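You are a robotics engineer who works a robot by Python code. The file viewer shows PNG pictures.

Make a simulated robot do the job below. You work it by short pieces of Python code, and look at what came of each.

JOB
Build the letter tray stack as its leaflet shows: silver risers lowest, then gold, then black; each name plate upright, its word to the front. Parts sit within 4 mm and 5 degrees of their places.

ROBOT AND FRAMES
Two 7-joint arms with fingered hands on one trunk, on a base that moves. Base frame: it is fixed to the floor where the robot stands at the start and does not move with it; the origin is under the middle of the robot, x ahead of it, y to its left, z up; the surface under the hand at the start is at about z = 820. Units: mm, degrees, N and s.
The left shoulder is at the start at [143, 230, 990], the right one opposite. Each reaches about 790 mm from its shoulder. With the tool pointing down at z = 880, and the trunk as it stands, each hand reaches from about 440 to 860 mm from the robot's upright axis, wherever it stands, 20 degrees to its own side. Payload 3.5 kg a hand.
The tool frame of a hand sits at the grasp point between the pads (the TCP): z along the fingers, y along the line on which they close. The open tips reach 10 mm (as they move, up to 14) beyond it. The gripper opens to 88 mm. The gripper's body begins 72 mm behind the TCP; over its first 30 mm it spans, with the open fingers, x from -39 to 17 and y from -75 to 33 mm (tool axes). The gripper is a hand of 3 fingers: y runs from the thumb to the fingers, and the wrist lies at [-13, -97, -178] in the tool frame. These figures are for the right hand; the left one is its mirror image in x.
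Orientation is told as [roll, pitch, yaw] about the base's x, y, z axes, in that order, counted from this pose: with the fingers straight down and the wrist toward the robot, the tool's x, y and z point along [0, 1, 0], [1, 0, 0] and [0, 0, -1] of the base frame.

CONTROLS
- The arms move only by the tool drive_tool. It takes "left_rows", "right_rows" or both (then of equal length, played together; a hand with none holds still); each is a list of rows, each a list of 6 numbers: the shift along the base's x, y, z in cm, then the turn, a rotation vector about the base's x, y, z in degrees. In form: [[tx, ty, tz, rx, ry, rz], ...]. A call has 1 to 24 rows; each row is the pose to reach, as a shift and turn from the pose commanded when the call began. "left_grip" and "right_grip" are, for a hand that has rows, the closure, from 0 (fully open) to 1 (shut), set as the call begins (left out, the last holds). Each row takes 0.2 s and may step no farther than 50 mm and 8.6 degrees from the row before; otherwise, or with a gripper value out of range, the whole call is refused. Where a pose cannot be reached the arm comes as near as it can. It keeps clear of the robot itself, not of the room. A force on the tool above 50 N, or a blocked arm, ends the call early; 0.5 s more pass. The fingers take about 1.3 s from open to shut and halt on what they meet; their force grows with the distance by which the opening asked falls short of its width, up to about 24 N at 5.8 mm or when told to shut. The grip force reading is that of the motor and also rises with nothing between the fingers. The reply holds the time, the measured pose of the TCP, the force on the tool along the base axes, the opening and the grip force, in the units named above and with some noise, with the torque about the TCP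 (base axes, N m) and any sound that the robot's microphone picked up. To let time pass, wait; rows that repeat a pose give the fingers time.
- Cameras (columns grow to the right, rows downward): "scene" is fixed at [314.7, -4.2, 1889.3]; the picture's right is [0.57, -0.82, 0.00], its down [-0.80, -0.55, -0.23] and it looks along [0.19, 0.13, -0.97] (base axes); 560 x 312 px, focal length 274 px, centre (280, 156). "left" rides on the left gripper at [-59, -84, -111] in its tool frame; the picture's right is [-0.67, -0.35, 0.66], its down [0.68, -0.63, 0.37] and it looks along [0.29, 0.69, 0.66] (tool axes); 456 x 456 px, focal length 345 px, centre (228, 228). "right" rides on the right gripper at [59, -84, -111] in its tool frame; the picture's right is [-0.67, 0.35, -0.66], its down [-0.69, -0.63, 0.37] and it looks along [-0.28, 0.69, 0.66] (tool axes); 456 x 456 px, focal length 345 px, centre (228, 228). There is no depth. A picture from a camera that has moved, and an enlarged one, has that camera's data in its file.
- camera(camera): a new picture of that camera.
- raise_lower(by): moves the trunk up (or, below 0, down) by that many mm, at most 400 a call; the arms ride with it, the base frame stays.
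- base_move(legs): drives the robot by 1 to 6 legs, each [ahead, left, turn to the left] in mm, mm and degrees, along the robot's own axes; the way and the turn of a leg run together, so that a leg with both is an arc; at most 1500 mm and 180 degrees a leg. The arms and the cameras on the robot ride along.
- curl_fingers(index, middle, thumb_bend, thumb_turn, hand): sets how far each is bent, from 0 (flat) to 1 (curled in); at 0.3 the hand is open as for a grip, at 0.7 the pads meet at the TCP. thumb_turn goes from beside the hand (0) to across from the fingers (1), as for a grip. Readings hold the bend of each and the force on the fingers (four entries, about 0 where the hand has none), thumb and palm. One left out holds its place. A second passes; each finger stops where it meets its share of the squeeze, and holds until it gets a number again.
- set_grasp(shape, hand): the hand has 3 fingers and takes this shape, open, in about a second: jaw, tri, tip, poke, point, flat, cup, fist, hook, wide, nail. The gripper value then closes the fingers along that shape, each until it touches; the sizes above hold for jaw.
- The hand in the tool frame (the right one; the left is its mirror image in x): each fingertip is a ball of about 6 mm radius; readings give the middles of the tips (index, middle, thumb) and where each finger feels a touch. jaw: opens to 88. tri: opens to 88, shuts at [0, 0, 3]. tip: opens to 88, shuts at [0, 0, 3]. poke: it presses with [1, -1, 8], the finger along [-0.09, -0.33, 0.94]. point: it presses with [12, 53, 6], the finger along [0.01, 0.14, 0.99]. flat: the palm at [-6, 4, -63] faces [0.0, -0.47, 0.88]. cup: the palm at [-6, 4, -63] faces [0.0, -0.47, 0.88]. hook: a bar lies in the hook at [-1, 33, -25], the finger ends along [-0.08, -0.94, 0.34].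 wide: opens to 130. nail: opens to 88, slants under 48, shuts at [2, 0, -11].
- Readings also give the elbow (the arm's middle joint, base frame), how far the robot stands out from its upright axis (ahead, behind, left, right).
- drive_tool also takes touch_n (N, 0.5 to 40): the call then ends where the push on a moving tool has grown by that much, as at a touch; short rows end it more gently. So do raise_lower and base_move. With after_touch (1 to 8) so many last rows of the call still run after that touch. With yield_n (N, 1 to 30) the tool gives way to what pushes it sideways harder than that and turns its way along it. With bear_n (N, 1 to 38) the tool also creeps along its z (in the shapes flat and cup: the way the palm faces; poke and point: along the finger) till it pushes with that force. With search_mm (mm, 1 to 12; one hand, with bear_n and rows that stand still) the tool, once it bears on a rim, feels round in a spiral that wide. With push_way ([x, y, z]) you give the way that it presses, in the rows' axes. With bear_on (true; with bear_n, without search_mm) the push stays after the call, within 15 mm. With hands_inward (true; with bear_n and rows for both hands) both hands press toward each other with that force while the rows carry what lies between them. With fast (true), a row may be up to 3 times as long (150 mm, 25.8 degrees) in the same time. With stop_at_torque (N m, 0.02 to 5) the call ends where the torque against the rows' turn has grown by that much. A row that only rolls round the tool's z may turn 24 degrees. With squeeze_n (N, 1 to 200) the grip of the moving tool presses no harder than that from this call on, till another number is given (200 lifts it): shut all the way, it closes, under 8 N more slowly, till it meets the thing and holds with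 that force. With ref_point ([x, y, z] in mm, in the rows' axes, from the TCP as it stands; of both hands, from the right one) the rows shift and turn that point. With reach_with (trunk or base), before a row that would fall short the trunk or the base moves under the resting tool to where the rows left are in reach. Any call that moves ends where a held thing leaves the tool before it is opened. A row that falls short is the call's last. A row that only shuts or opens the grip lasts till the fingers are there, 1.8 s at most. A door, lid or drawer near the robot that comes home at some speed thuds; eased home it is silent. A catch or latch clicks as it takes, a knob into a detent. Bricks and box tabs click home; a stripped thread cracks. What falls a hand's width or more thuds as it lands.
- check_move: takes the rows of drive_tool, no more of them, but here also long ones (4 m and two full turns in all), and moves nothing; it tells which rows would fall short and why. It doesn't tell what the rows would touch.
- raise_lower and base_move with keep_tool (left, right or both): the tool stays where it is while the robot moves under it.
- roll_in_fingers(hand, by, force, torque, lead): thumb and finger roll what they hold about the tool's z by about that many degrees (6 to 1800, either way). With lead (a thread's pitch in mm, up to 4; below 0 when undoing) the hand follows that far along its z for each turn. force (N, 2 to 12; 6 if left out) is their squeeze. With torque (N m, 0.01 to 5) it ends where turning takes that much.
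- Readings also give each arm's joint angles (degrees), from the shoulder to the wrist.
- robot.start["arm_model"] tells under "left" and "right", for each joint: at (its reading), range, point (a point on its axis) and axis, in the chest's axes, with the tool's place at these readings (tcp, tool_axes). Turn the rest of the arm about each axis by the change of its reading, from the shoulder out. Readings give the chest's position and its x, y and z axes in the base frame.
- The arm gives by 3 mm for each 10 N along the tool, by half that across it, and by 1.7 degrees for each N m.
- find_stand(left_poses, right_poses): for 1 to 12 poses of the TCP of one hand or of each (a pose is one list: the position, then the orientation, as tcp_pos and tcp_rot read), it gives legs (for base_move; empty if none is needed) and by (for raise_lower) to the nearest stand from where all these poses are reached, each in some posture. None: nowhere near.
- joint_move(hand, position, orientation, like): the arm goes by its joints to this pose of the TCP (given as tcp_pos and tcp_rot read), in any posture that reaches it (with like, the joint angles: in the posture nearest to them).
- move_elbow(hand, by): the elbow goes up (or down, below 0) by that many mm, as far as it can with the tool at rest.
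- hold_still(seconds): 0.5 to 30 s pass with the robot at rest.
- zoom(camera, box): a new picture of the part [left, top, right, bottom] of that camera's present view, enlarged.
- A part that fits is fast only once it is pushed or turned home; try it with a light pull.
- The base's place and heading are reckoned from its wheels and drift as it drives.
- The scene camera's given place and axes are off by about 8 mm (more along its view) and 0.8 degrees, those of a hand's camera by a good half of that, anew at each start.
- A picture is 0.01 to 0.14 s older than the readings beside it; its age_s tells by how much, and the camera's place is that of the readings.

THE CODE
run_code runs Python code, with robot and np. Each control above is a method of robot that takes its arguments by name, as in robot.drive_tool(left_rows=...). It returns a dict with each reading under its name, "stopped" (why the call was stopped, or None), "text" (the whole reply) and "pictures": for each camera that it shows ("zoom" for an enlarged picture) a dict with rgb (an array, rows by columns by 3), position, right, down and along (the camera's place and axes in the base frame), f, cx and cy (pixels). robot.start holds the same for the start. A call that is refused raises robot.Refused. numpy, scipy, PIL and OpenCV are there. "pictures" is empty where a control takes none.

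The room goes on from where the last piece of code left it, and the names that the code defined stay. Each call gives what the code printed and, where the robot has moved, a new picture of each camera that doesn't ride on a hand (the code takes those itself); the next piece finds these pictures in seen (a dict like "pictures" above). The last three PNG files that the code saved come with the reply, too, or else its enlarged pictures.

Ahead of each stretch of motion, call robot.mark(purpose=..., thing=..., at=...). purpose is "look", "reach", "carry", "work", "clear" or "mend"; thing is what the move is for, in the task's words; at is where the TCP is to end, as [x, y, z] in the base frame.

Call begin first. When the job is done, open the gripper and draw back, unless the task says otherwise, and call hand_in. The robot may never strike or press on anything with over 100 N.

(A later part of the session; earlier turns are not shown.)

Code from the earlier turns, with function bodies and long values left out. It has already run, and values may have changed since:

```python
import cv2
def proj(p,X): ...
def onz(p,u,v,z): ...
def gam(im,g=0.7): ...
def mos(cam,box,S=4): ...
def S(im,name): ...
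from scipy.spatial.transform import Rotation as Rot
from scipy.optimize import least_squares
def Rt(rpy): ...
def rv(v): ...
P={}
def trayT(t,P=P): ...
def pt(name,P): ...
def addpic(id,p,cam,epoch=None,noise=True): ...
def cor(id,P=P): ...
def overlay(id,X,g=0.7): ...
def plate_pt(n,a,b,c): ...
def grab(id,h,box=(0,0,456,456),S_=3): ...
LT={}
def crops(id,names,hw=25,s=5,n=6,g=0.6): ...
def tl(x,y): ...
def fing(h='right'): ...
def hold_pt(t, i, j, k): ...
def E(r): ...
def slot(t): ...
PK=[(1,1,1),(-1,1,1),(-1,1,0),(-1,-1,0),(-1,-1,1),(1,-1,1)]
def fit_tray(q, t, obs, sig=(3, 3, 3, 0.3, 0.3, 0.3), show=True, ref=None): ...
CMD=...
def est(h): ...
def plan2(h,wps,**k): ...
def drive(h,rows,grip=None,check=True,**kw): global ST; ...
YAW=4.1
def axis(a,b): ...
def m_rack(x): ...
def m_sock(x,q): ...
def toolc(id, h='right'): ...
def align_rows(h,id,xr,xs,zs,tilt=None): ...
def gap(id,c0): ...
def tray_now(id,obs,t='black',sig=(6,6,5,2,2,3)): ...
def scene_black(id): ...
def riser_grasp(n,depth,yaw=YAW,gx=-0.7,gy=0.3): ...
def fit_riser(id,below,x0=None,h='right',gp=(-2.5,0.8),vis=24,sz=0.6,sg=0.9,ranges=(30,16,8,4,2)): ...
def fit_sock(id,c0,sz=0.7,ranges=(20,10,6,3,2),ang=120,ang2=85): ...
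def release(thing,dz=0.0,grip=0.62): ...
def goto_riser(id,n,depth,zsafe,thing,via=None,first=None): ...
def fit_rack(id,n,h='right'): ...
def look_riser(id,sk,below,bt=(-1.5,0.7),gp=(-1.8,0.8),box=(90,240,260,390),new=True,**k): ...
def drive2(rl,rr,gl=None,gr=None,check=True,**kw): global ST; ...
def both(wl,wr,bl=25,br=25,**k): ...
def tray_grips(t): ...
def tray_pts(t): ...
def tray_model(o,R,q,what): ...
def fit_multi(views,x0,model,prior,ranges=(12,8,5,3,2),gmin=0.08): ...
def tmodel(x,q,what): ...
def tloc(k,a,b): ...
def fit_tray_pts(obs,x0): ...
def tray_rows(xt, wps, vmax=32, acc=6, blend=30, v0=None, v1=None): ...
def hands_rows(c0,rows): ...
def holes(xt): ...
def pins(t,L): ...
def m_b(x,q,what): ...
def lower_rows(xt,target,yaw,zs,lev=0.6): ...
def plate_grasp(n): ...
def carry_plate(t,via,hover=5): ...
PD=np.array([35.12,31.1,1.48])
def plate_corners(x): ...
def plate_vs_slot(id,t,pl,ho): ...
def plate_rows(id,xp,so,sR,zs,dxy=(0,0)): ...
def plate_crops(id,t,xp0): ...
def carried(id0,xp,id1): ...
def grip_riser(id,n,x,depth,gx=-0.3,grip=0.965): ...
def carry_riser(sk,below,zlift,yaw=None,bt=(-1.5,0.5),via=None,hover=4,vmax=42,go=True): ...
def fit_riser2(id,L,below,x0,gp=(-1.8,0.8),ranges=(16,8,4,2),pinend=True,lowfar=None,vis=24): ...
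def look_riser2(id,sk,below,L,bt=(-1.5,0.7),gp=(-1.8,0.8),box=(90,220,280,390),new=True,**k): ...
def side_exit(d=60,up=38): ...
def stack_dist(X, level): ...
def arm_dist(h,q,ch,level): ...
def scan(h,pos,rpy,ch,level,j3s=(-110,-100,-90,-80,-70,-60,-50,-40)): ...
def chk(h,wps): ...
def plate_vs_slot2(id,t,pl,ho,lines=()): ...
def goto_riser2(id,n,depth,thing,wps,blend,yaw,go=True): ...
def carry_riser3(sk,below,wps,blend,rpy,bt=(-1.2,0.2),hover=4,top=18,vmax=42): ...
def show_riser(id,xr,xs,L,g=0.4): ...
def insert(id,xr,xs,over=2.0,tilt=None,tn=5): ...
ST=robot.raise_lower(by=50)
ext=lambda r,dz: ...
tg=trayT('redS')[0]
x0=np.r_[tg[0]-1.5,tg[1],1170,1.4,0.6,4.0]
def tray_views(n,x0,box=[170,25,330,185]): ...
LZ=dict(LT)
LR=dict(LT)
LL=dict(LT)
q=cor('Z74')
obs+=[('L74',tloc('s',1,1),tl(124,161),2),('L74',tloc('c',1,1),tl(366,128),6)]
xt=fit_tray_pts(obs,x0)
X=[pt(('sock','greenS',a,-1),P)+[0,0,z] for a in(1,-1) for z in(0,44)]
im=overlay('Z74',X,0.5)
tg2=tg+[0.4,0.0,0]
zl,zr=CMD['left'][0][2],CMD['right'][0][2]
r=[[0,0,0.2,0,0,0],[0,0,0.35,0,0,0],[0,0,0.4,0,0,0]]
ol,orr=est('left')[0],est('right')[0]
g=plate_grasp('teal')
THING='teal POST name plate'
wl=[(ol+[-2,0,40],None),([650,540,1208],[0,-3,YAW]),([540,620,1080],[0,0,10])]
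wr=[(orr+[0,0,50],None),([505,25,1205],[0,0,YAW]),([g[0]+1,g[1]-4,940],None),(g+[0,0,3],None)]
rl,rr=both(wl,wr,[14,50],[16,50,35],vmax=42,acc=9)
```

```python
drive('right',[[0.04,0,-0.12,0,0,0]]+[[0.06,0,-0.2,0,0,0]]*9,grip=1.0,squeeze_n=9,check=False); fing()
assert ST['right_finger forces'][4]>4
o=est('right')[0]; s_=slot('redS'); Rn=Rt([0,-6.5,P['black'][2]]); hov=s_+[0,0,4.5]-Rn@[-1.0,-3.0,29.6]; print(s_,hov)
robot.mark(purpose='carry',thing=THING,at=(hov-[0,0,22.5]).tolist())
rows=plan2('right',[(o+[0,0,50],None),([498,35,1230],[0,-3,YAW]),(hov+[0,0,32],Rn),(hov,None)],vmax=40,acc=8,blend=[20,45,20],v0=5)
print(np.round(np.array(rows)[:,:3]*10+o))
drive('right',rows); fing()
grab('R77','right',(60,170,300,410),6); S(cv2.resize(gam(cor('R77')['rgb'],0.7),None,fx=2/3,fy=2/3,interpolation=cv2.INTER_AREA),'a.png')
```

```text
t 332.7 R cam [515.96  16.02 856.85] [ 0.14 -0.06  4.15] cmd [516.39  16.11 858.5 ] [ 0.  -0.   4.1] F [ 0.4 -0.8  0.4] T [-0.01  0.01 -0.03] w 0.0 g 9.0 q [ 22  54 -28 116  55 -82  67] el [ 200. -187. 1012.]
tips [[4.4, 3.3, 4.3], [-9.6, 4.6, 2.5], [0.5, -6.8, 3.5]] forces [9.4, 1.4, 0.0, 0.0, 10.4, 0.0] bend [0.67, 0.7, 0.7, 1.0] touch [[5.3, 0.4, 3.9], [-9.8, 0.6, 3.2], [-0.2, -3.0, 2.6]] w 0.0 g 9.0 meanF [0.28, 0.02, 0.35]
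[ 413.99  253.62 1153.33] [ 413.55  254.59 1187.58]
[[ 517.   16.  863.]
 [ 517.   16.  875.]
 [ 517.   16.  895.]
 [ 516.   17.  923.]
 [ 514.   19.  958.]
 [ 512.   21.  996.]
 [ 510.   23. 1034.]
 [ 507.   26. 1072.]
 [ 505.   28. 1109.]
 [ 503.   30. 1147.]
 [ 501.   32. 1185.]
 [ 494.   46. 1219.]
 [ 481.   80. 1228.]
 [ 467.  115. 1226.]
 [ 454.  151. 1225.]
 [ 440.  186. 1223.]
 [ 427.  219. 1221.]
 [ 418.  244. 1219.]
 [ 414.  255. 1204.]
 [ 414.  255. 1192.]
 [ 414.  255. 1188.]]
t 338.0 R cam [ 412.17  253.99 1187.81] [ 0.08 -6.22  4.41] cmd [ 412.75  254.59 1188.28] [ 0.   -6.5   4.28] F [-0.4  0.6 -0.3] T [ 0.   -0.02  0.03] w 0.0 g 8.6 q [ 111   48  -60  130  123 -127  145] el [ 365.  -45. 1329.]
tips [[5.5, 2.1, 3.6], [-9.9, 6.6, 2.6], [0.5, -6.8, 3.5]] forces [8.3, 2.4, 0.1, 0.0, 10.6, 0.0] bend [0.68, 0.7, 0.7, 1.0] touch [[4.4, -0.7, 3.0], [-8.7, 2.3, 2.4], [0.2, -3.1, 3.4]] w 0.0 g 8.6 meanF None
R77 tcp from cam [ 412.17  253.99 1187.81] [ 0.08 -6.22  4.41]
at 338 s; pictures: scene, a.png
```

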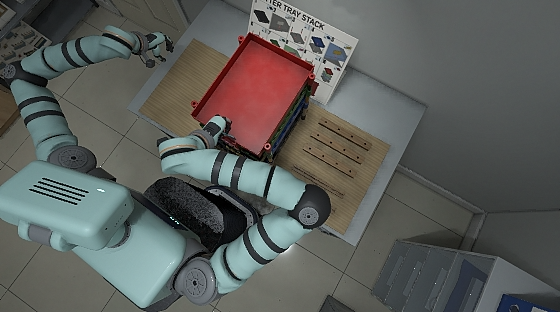

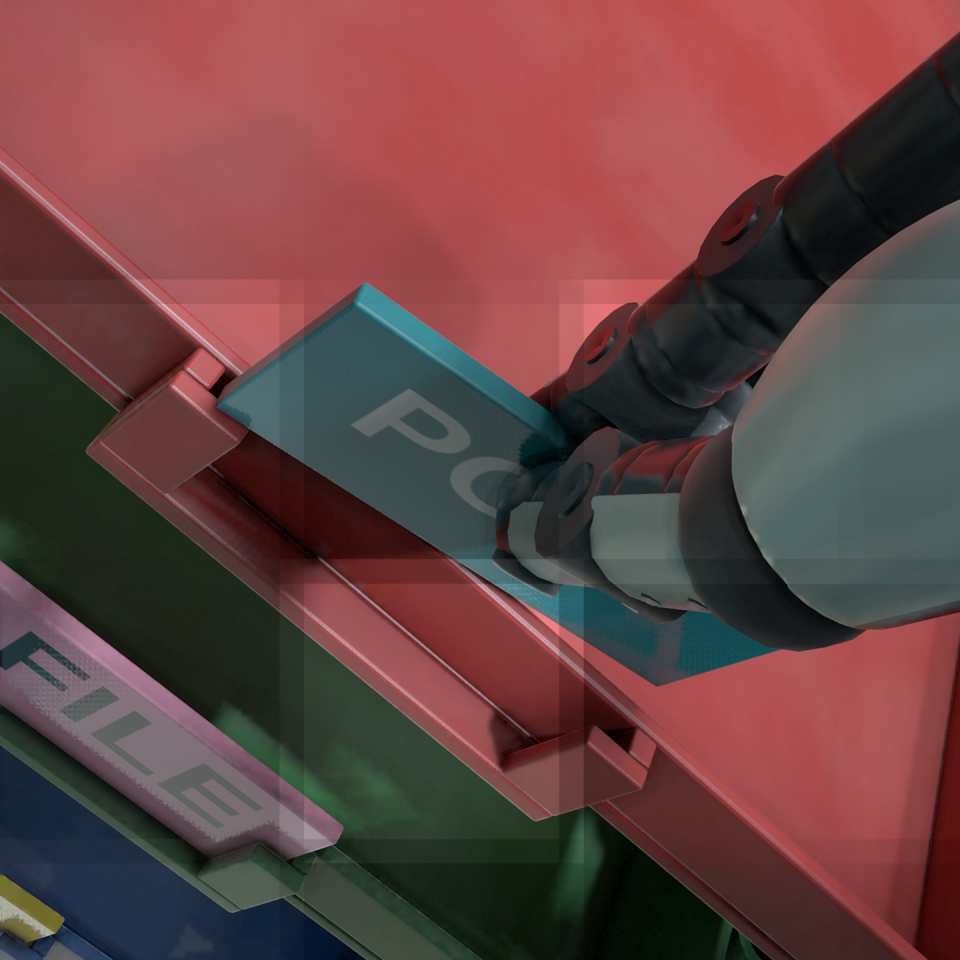

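```python
cs=[(543,440),(328,608),(987,1029),(1150,978),(303,521),(256,577),(130,675),(250,738),(754,1153),(803,1232),(963,1185),(985,1112)]
S(crops('R77',cs,hw=40,s=4,n=4,g=0.6),'c.png')
```

```text
at 338 s; pictures: c.png
```

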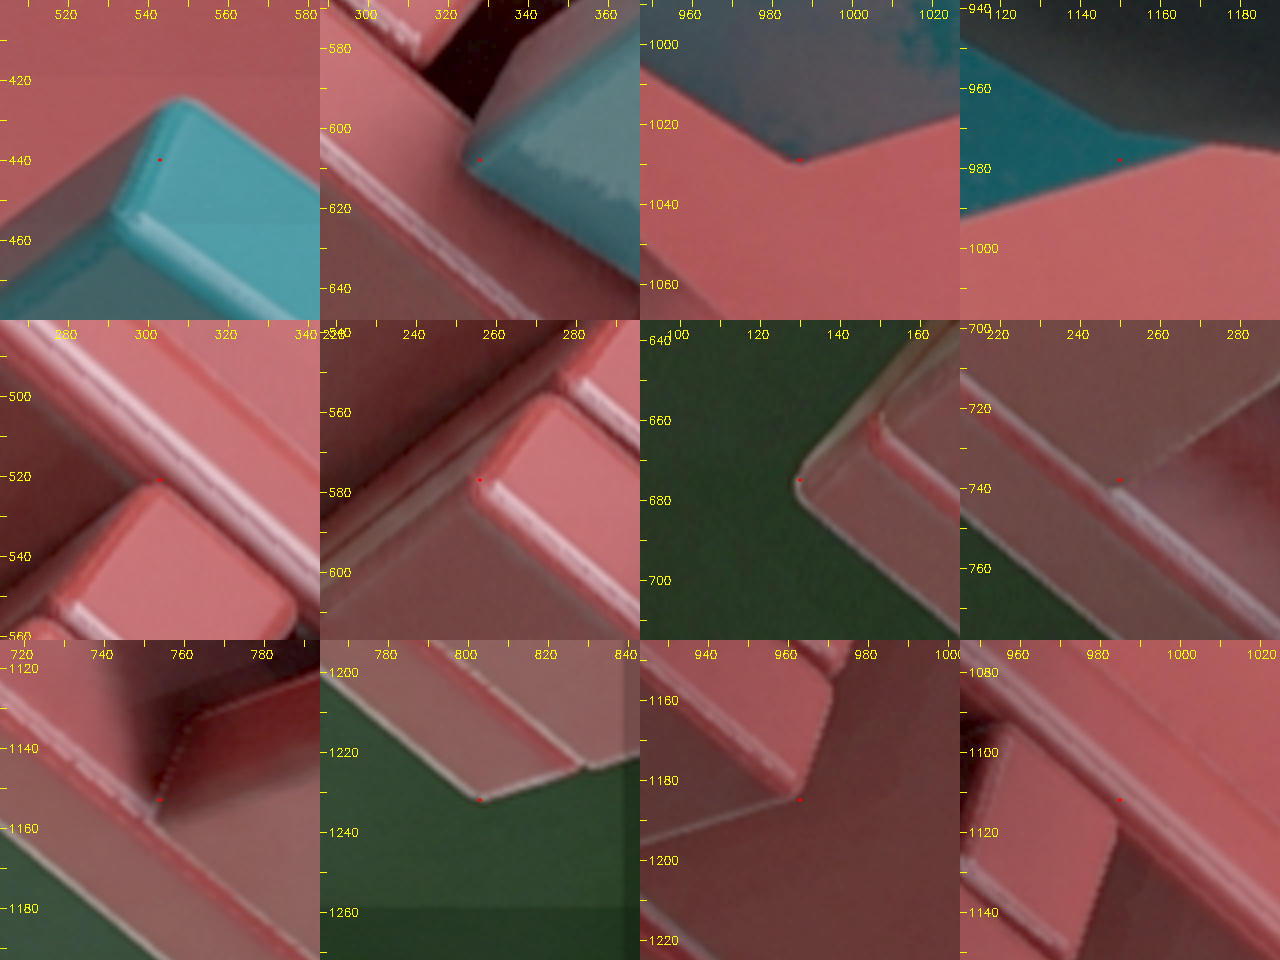

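```python
pl=[(180,91),(110,216),(459,166),(798,168),None,None]
ho=[((155,478),(0,2,1)),((467,492),(2,2,1)),((790,487),(2,2,0)),((1108,492),(2,3,2)),((153,823),(2,-3,2)),((478,804),(2,-2,0)),((797,799),(2,-2,1)),((1121,819),(0,-2,1))]
xp,so,sR=plate_vs_slot2('R77','redS',pl,ho,[(tl(1150,163),3,4)])
C=plate_corners(xp); X=[C[i]+(C[j]-C[i])*f for i,j in[(0,5),(1,4),(1,2),(2,3),(3,4)] for f in np.linspace(0,1,12)]
S(overlay('R77',X)[380:1260,100:1250],'a.png')
rows=plate_rows('R77',xp,so,sR,[(0.3,4.2),(0.65,3.8),(0.9,3.2),(1,2.6)],dxy=(-0.1,0)); print(np.round(rows,2)); print(robot.check_move(right_rows=rows)['text'])
```

```text
plate [ 415.51  252.88 1157.49   -1.31   -3.28   12.86] res [-0.4 -0.   0.5  0.4 -0.1 -0.4  0.2  0.5  0.4] sd [0.31 0.17 0.41 0.18 0.26 0.19]
shift [-2.08 -0.63  2.79] turn [ 0.07 -0.07 -0.11] rms 0.8540159046077491 sd [0.17 0.07 0.25 0.19 0.21 0.14]
plate in slot frame [ 3.58 -0.38  1.36] [-1.36 -3.2   8.7 ] in tool [-1.41 -0.06 30.49]
tips in plate frame [[1.8, 6.3, 27.1], [3.9, -9.6, 28.0], [-7.7, 2.7, 26.7]]
[[-0.05  0.    0.29  0.26  1.01 -2.6 ]
 [-0.11  0.    0.26  0.57  2.2  -5.62]
 [-0.16  0.    0.2   0.8   3.04 -7.78]
 [-0.17 -0.    0.14  0.88  3.38 -8.65]]
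every row is in reach
right fingertips at the last pose, as now bent (base frame): [[415.0, 260.0, 1186.0], [416.0, 245.0, 1187.0], [404.0, 255.0, 1186.0]]
at 338 s; pictures: scene, a.png
```

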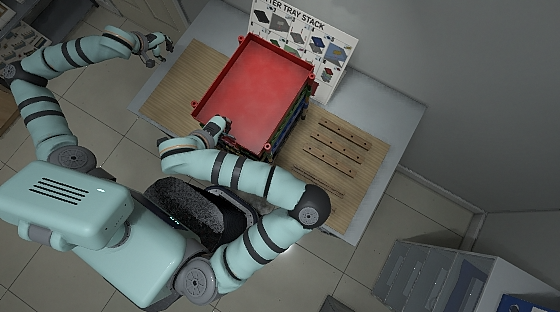

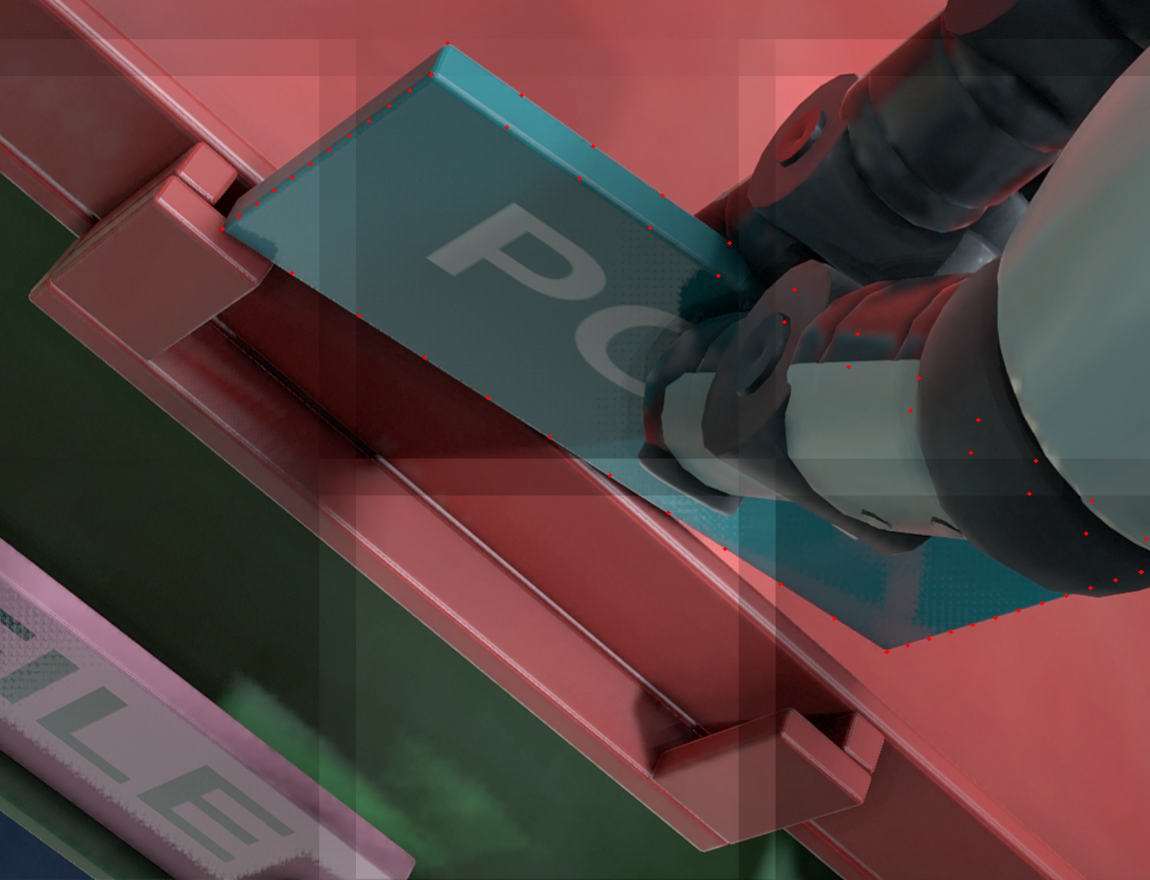

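```python
drive('right',rows); fing()
grab('R78','right',(20,170,300,440),6)
xp0=carried('R77',xp,'R78'); q=cor('R78'); uv=proj(q,plate_corners(xp0))
hk=[(0,2,1),(2,2,1),(2,2,0),(2,3,2),(2,-3,2),(2,-2,0),(2,-2,1),(0,-2,1)]
hu=[proj(q,pt(hold_pt('redS',*k),P)+(so-slot('redS'))*0.6) for k in hk]
gk=[(2,-3,2),(2,-2,0),(2,-2,1),(2,-3,1)]
gu=[proj(q,pt(hold_pt('greenS',*k),P)+(so-slot('redS'))*0.6) for k in gk]
cs=[tuple((uv[0]+uv[1])/2),tuple(uv[2]),tuple(uv[3]),tuple(uv[3]+(uv[4]-uv[3])*0.6)]+[tuple(u) for u in hu]+[tuple(u) for u in gu]
S(crops('R78',cs,hw=40,s=4,n=4,g=0.6),'c.png')
```

```text
t 339.3 R cam [ 411.81  254.03 1188.44] [ 0.71 -3.38 -4.51] cmd [ 411.01  254.59 1189.67] [ 0.88 -3.12 -4.45] F [-0.4 -0.1  0.4] T [-0.02  0.02  0.01] w 0.0 g 8.9 q [ 117   48  -65  126  130 -128  153] el [ 357.  -33. 1350.]
tips [[5.5, 2.1, 3.6], [-9.9, 6.6, 2.6], [0.5, -6.8, 3.5]] forces [8.3, 2.2, 0.1, 0.1, 10.5, 0.0] bend [0.68, 0.7, 0.7, 1.0] touch [[4.3, -0.3, 3.0], [-9.3, 1.7, 3.2], [0.4, -2.8, 3.6]] w 0.0 g 8.9 meanF None
R78 tcp from cam [ 411.81  254.03 1188.44] [ 0.71 -3.38 -4.51]
at 339 s; pictures: scene, c.png
```

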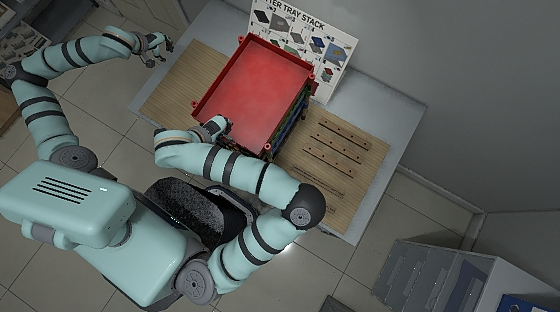

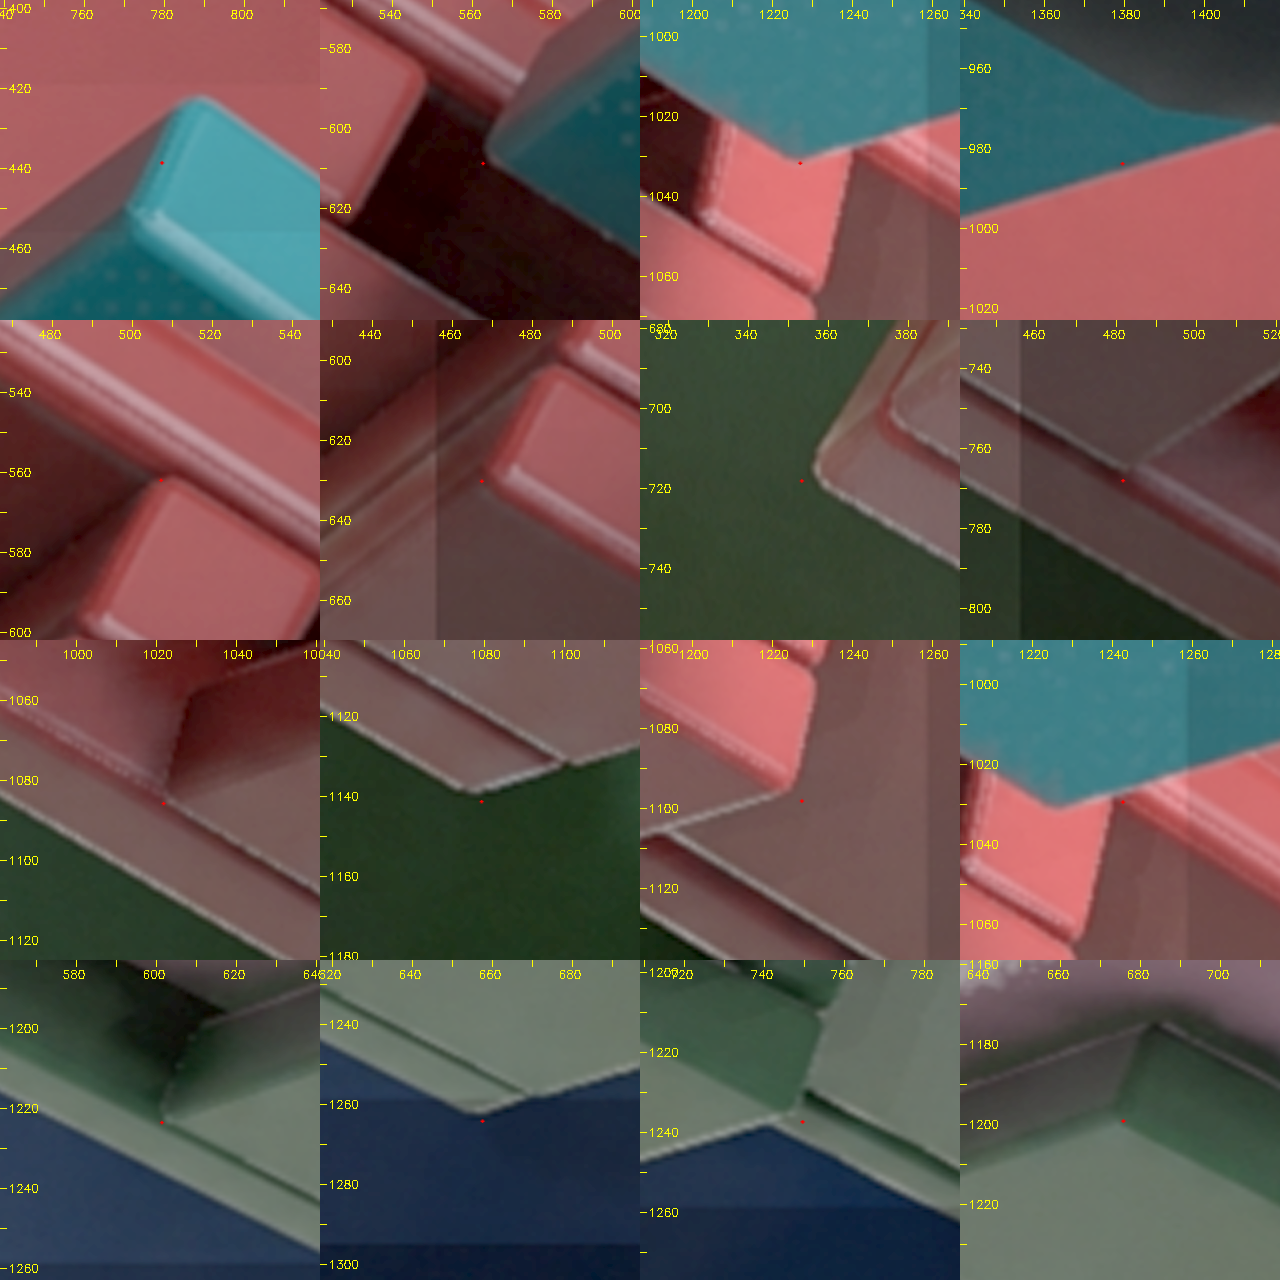

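```python
pl=[(196,90),(126,215),(483,156),(796,161),None,None]
ho=[((168,471),(0,2,1)),((485,480),(2,2,1)),((810,473),(2,2,0)),((1126,470),(2,3,2)),((164,799),(2,-3,2)),((472,796),(2,-2,0)),((794,793),(2,-2,1))]
xp,so,sR=plate_vs_slot2('R78','redS',pl,ho,[(tl(1150,161),3,4)])
rows=plate_rows('R78',xp,so,sR,[(0.7,2.1),(1,1.4),(1,0),(1,-2),(1,-5),(1,-9),(1,-13),(1,-17),(1,-20)],dxy=(-0.1,0)); print(np.round(rows,2)); print(robot.check_move(right_rows=rows)['text'])
```

```text
plate [ 413.4   253.   1158.15   -0.23   -0.69    3.77] res [-0.4  0.   0.4  0.4 -0.2 -0.5  0.3  0.7  0.5] sd [0.27 0.2  0.43 0.18 0.27 0.19]
shift [-0.89 -0.48  1.24] turn [ 0.03 -0.02 -0.09] rms 0.7353025190820115 sd [0.19 0.09 0.33 0.19 0.22 0.13]
plate in slot frame [ 0.29 -0.16  3.58] [-0.26 -0.66 -0.42] in tool [-1.28 -0.13 30.32]
tips in plate frame [[1.9, 6.2, 26.9], [4.1, -9.7, 27.9], [-7.6, 2.5, 26.5]]
[[-0.    0.   -0.15  0.15  0.48  0.3 ]
 [-0.    0.   -0.22  0.21  0.68  0.42]
 [-0.    0.   -0.36  0.21  0.68  0.42]
 [-0.    0.   -0.56  0.21  0.68  0.42]
 [-0.    0.   -0.86  0.21  0.68  0.42]
 [-0.    0.   -1.26  0.21  0.68  0.42]
 [-0.    0.   -1.66  0.21  0.68  0.42]
 [-0.    0.   -2.06  0.21  0.68  0.42]
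 [-0.    0.   -2.36  0.21  0.68  0.42]]
every row is in reach
right fingertips at the last pose, as now bent (base frame): [[415.0, 260.0, 1162.0], [417.0, 245.0, 1163.0], [404.0, 255.0, 1163.0]]
at 339 s; pictures: scene
```

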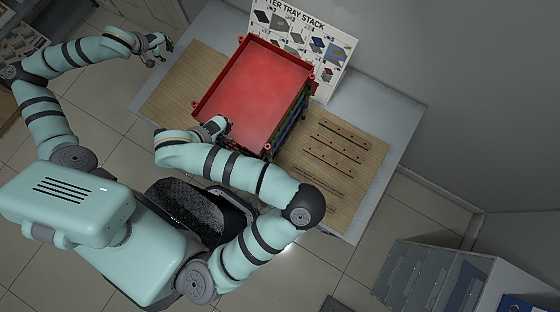

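```python
z=CMD['right'][0][2]
drive('right',rows,touch_n=5); fing(); print('down',z-CMD['right'][0][2])
p=grab('R79','right',(20,170,300,440),3); S(gam(p['rgb'],0.7),'a.png')
```

```text
t 341.4 R cam [ 411.45  254.63 1177.23] [ 0.92 -2.61 -4.04] cmd [ 410.79  254.69 1177.14] [ 1.04 -2.43 -4.03] F [-0.3 -1.5  0.9] T [ 0.05 -0.01  0.03] w 0.0 g 8.8 q [ 116   48  -66  127  128 -126  153] el [ 360.  -36. 1342.]
  STOP: stopped in row 8 (right hand): the force on the tool changed by as much as was asked; the commanded pose now lies on the row's line, as far along as the tool got
tips [[5.5, 2.1, 3.6], [-9.9, 6.6, 2.6], [0.2, -5.9, 3.1]] forces [8.8, 2.3, 0.0, 0.1, 10.8, 0.0] bend [0.68, 0.7, 0.7, 1.0] touch [[4.9, 0.2, 4.5], [-8.9, 2.7, 3.1], [1.1, -2.1, 2.5]] w 0.0 g 8.8 meanF None
down 12.525661016823733
R79 tcp from cam [ 411.45  254.63 1177.23] [ 0.92 -2.61 -4.04]
at 342 s; pictures: scene, a.png
```

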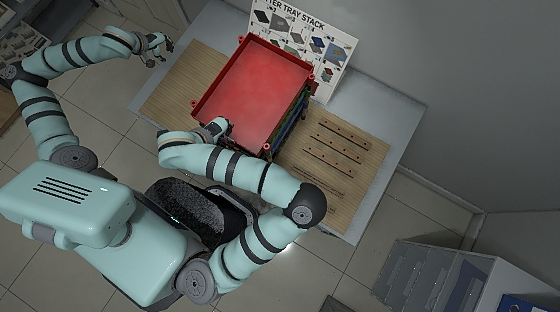

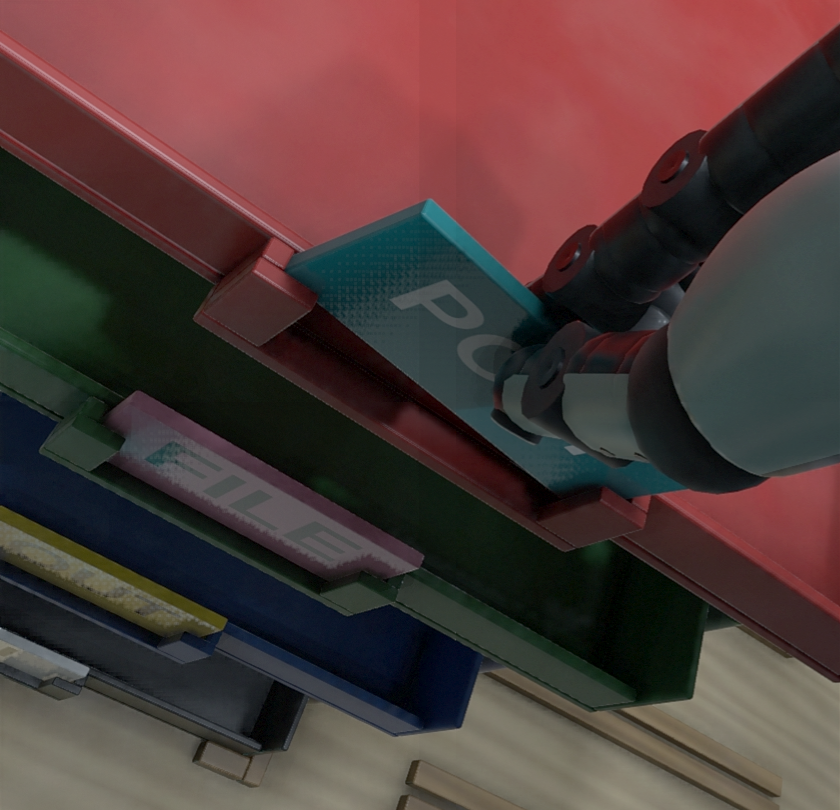

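```python
grab('R80','right',(20,170,300,440),6)
S(gam(cor('R80')['rgb'][340:1140,340:1440],0.6),'a.png')
cs=[(850,412),(580,535),(1105,990),(1340,983),(548,472),(510,530),(388,632),(515,695),(1080,1045),(1133,1100),(1285,1057),(1270,1000)]
S(crops('R80',cs,hw=40,s=4,n=4,g=0.55),'c.png')
```

```text
R80 tcp from cam [ 411.45  254.63 1177.23] [ 0.92 -2.61 -4.04]
at 342 s; pictures: a.png, c.png
```

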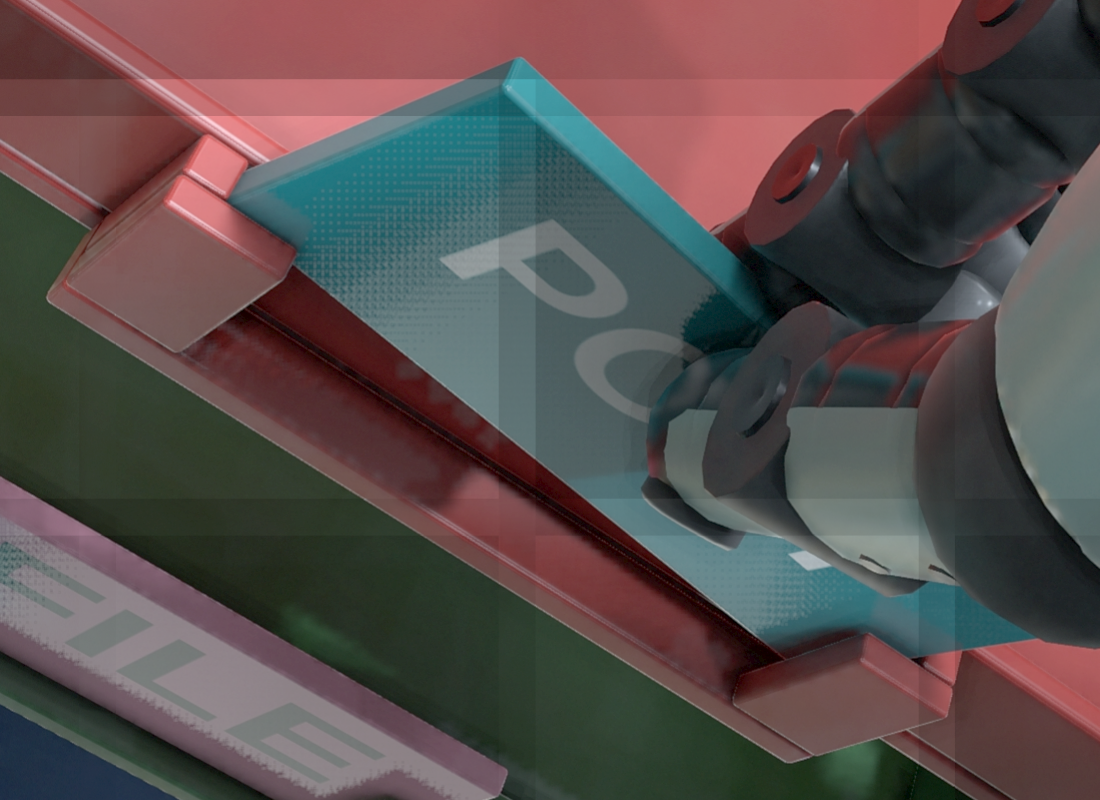

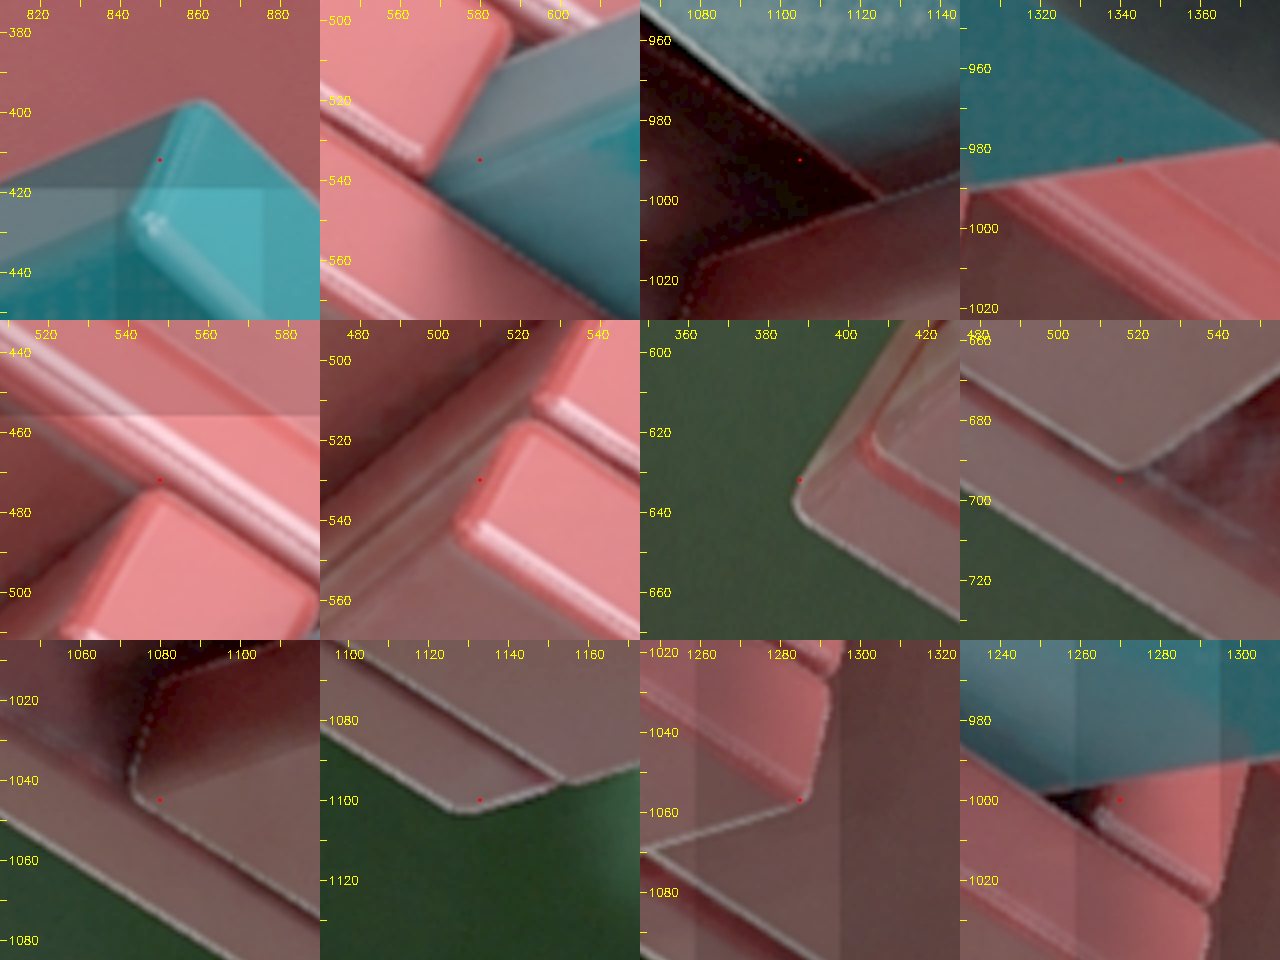

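```python
pl=[(200,93),(127,232),None,None,None,None]
ho=[((160,484),(0,2,1)),((450,537),(2,2,1)),((788,506),(2,2,0)),((1125,475),(2,3,2)),((130,800),(2,-3,2)),((464,816),(2,-2,0)),((806,803),(2,-2,1))]
lines=[(tl(432,178),1,2),(tl(668,28),2,3),(tl(872,196),2,3),(np.array([641,611]),2,3),(tl(1120,164),3,4),(tl(1060,792),3,4),(np.array([1040,560]),0,5),(tl(500,68),0,6)]
def plate_vs_slot3(id,t,pl,ho,lines=(),x0=None):
    q=cor(id); o,R=toolc(id)
    obs=[(tl(*c),i) for i,c in enumerate(pl) if c is not None]
    def f(x):
        C=np.vstack([plate_corners(x),x[:3]+E(x[3:])@[PD[2],PD[0],0]])
        U=proj(q,C); r=[(U[i]-u)/1.5 for u,i in obs]
        for u,i,j in lines:
            d=U[j]-U[i]; d/=np.linalg.norm(d); e=np.array(u)-U[i]; r.append([(d[0]*e[1]-d[1]*e[0])/1.5])
        return np.concatenate(r)
    s=least_squares(f,[*(o+[0,0,-28]),0,0,4] if x0 is None else x0); xp=s.x
    print('plate',xp,'res',np.round(s.fun,1),'sd',np.sqrt(np.diag(np.linalg.inv(s.jac.T@s.jac))))
    dx=fit_tray(q,t,[(tl(*c),hold_pt(t,*k)) for c,k in ho],ref=slot(t),sig=(3,3,3,.3,.3,.3))
    sR=rv(dx[3:])@trayT(t)[1]; so=slot(t)+dx[:3]
    print('plate in slot frame',(xp[:3]-so)@sR,Rot.from_matrix(sR.T@E(xp[3:])).as_euler('xyz',degrees=True),'in tool',(xp[:3]-o)@R)
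    print('corners in slot frame',((plate_corners(xp)-so)@sR).round(1).tolist())
    print('tips in plate frame',((o+np.array(ST['right_fingertips'])@R.T-xp[:3])@E(xp[3:])).round(1).tolist())
    print('tips in slot frame',((o+np.array(ST['right_fingertips'])@R.T-so)@sR).round(1).tolist())
    return xp,so,sR
xp,so,sR=plate_vs_slot3('R80','redS',pl,ho,lines,x0=[413,256,1147,12,0,4])
C=plate_corners(xp); X=[C[i]+(C[j]-C[i])*f for i,j in[(0,5),(1,4),(1,2),(2,3),(3,4)] for f in np.linspace(0,1,12)]
S(overlay('R80',X)[340:1140,340:1440],'a.png')
```

```text
plate [ 411.93  258.65 1148.39   10.7     0.09    4.76] res [-0.4 -0.   1.5 -1.4  0.9  0.1  0.7 -0.5 -0.3  0.  -2.  -0.9] sd [0.35 0.22 0.52 0.18 0.21 0.21]
shift [-1.66  3.41  1.71] turn [ 0.18 -0.02 -0.51] rms 1.0681000462251977 sd [0.18 0.08 0.29 0.19 0.21 0.13]
plate in slot frame [-0.29  1.61 -6.66] [10.52  0.13  0.99] in tool [ 3.58 -1.11 28.88]
corners in slot frame [[0.8, 30.5, 30.3], [-2.2, 30.4, 30.3], [-2.4, 36.1, -0.2], [-1.2, -32.9, -13.1], [-1.0, -38.6, 17.5], [1.9, -38.6, 17.5]]
tips in plate frame [[2.2, 5.9, 24.8], [4.3, -9.6, 28.7], [-6.5, 1.9, 25.5]]
tips in slot frame [[2.0, 2.9, 18.8], [4.3, -13.0, 19.8], [-6.7, -1.3, 18.8]]
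at 342 s; pictures: a.png
```

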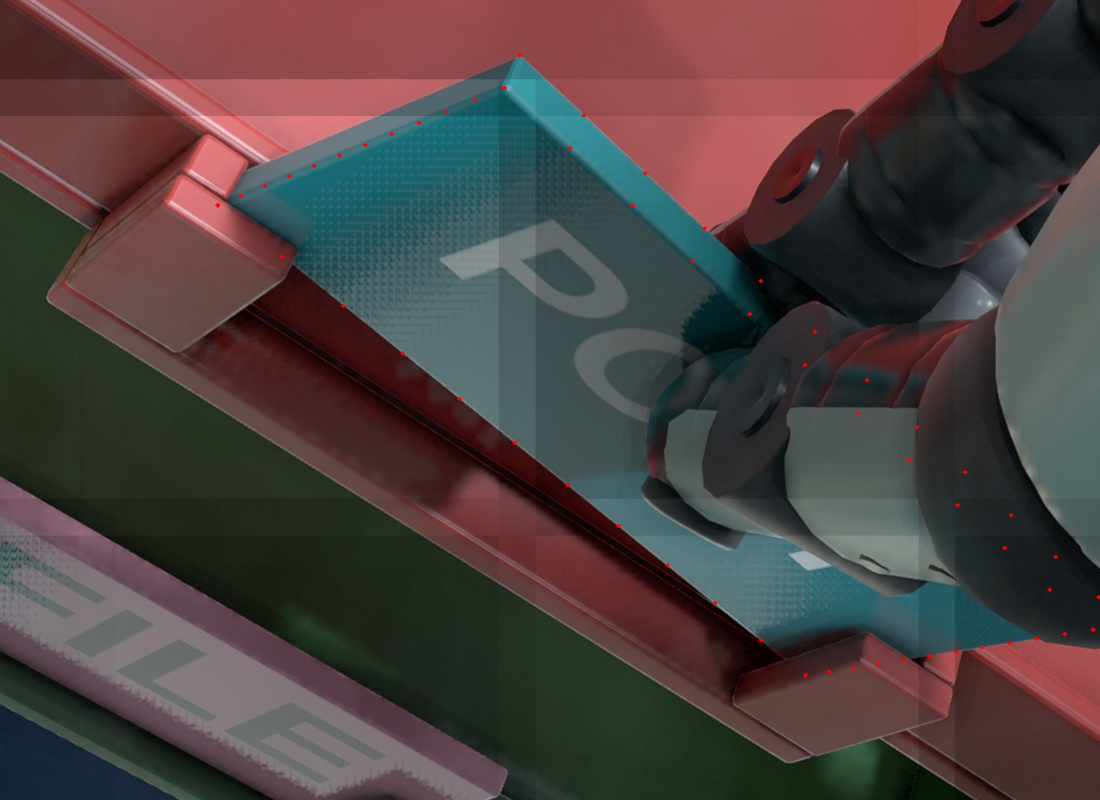

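```python
Z=mos('scene',[170,25,330,185],6); addpic('Z80',Z,'scene')
XS=[pt(('sock',t,a,b),P) for t in('redS','greenS','blueS','black') for a,b in((1,-1),(-1,-1))]+[pt(('sock','redS',a,1),P) for a in(1,-1)]+[pt(('cor','redS',a,b,1),P) for a in(1,-1) for b in(1,-1)]
S(cv2.resize(overlay('Z80',XS),None,fx=1.4,fy=1.4,interpolation=cv2.INTER_CUBIC),'o1.png')
r=robot.check_move(right_rows=[[0,0,0,-10.5,0,0]]); print(r['text'])
```

```text
every row is in reach
right fingertips at the last pose, as now bent (base frame): [[414.0, 259.0, 1173.0], [416.0, 245.0, 1176.0], [405.0, 255.0, 1174.0]]
at 342 s; pictures: scene, o1.png
```

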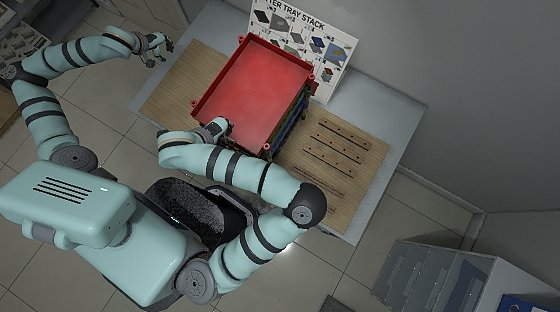

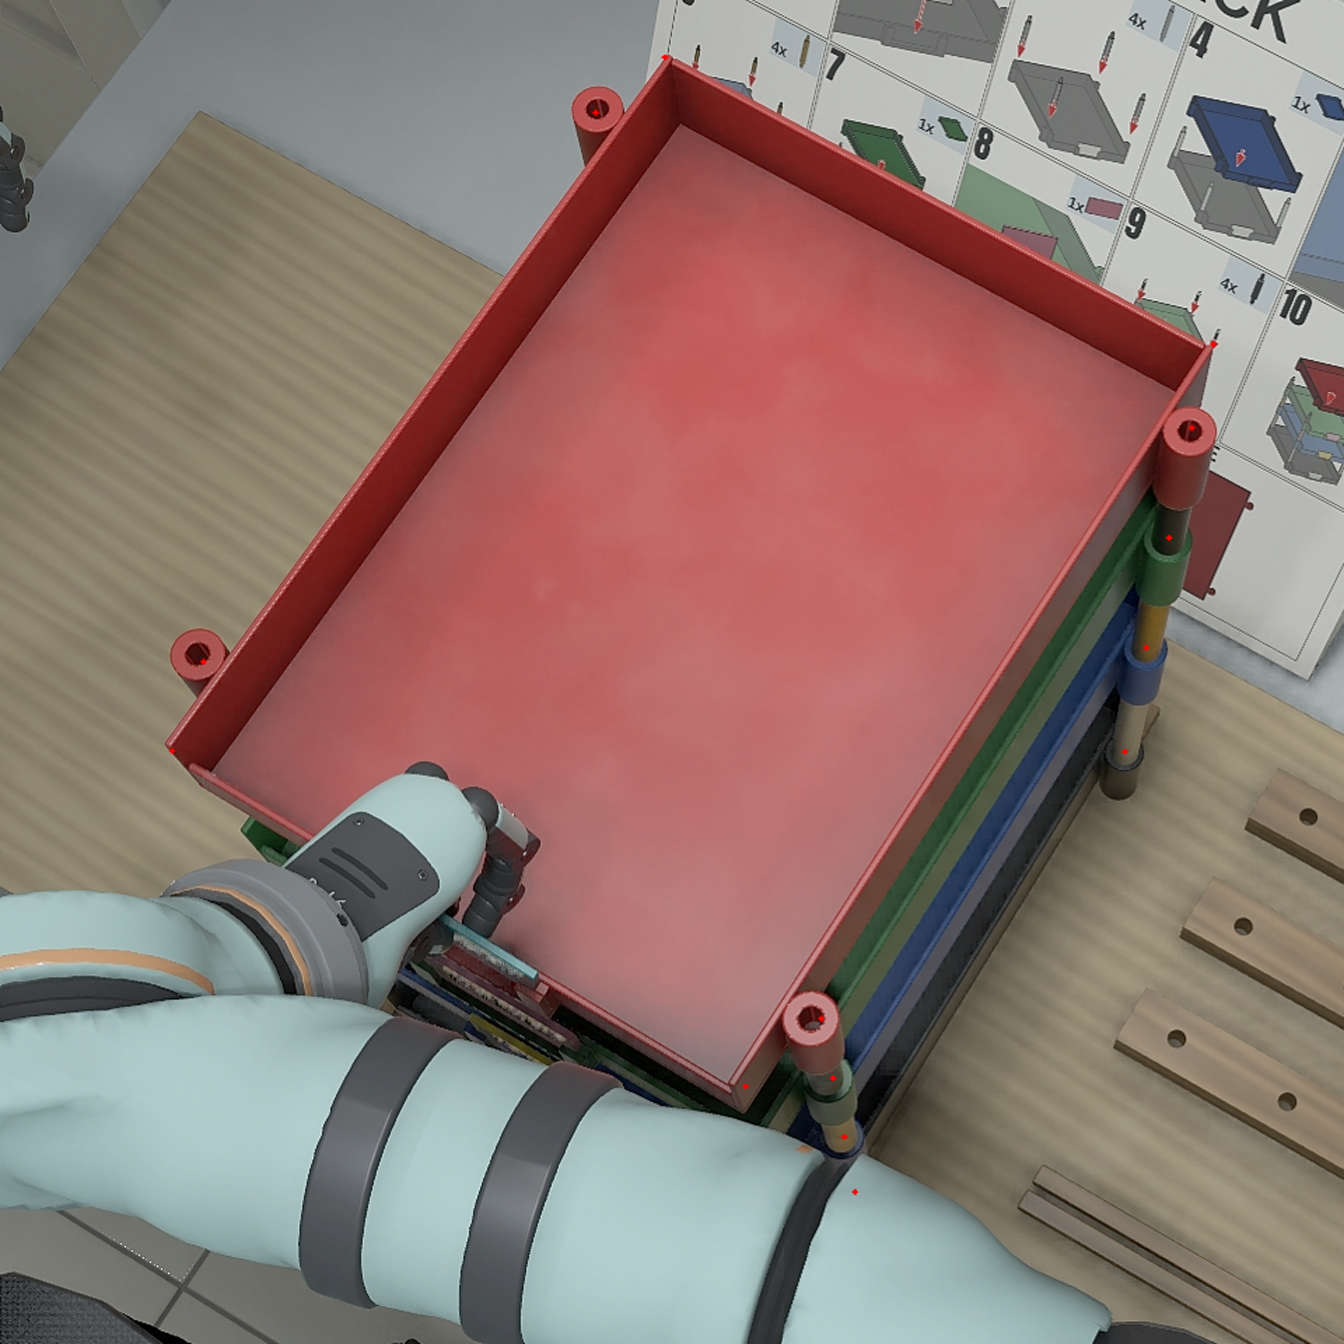

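```python
def plate_path(id,xp,so,sR,poses):
    # poses: (x,y,z,roll) of the plate's bottom centre in the slot frame
    o,R=toolc(id); rows=[]; e0=Rot.from_matrix(sR.T@E(xp[3:])).as_euler('xyz',degrees=True)
    for x_,y_,z_,th in poses:
        D=sR@E([th,0,e0[2]*0.5])@E(xp[3:]).T; t=so+sR@[x_,y_,z_]
        rows.append(np.round(np.r_[(t+D@(o-xp[:3])-o)/10,Rot.from_matrix(D).as_rotvec(degrees=True)],3).tolist())
    return rows
so_n=so-sR@[0,3.2,0]
rows=plate_path('R80',xp,so_n,sR,[(-0.2,3.2,-5.8,9.5),(-0.1,1.4,-4.9,8),(0,0.0,-3.9,6),(0,-0.3,-3.6,5)]); print(np.round(rows,2))
robot.mark(purpose='mend',thing=THING,at=(est('right')[0]+np.array(rows[-1][:3])*10).tolist())
drive('right',rows); fing()
grab('R81','right',(20,170,300,440),6)
S(gam(cor('R81')['rgb'][340:1200,340:1440],0.6),'a.png')
```

```text
[[ 0.01 -0.11  0.09 -1.01 -0.21 -0.49]
 [ 0.02 -0.21  0.19 -2.5  -0.32 -0.49]
 [ 0.03 -0.25  0.3  -4.5  -0.48 -0.49]
 [ 0.03 -0.23  0.33 -5.5  -0.56 -0.49]]
t 342.5 R cam [ 411.45  252.48 1180.9 ] [-4.13 -3.38 -4.3 ] cmd [ 411.11  252.38 1180.43] [-4.4  -3.38 -4.25] F [ 0.6  0.5 -0.3] T [ 0.04  0.   -0.04] w 0.0 g 9.3 q [ 120   46  -69  125  132 -129  153] el [ 355.  -22. 1361.]
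tips [[5.5, 2.1, 3.6], [-8.8, 5.9, 4.1], [0.2, -5.9, 3.1]] forces [7.9, 2.6, 0.0, 0.1, 10.3, 0.1] bend [0.68, 0.69, 0.7, 1.0] touch [[5.9, 0.4, 4.7], [-10.3, 2.2, 3.6], [0.9, -1.8, 2.3]] w 0.0 g 9.3 meanF None
R81 tcp from cam [ 411.45  252.48 1180.9 ] [-4.13 -3.38 -4.3 ]
at 342 s; pictures: scene, a.png
```

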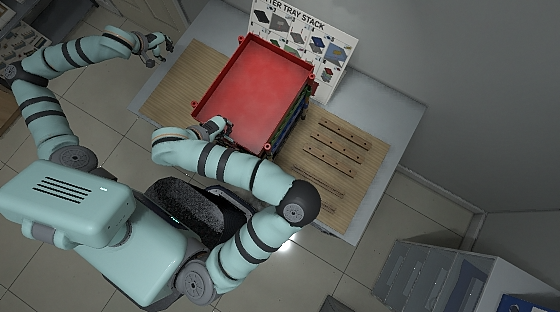

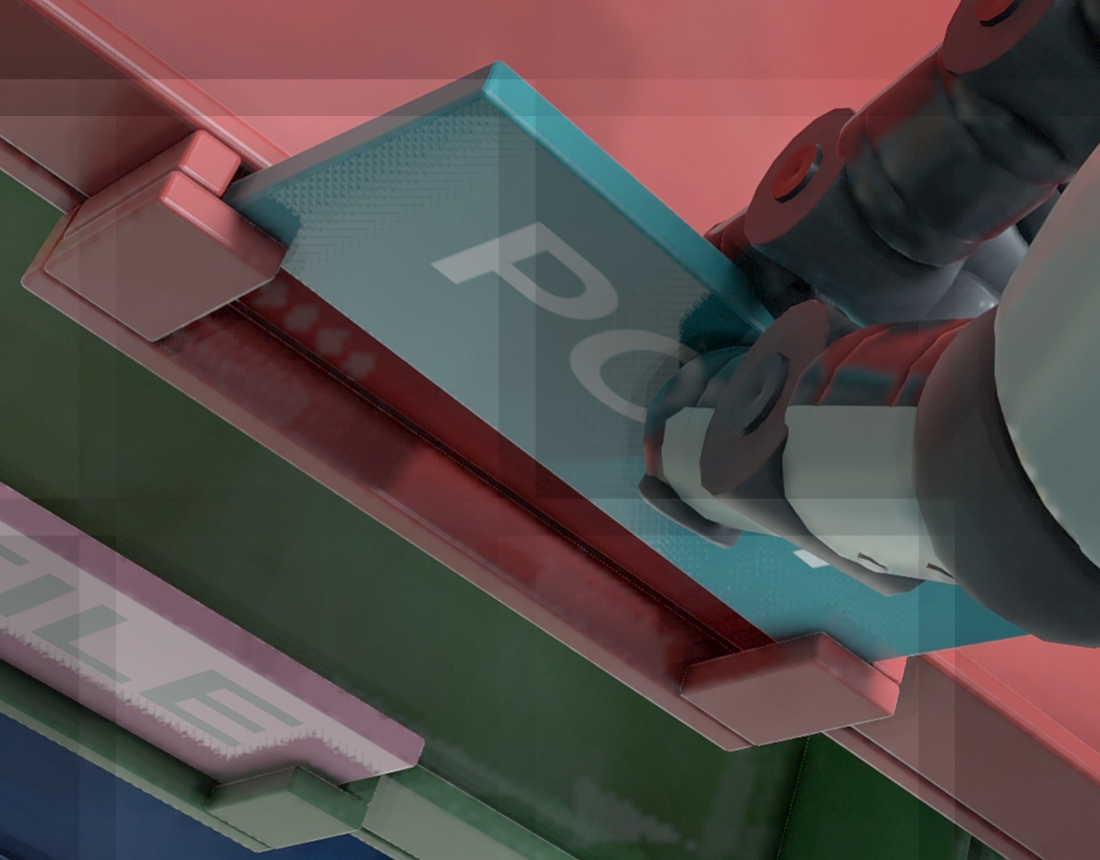

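```python
cs=[(830,415),(572,535),(1100,970),(1330,985),(540,470),(502,540),(362,624),(495,680),(1022,1033),(1070,1090),(1235,1055),(1235,1000)]
S(crops('R81',cs,hw=40,s=4,n=4,g=0.55),'c.png')
```

```text
at 342 s; pictures: c.png
```

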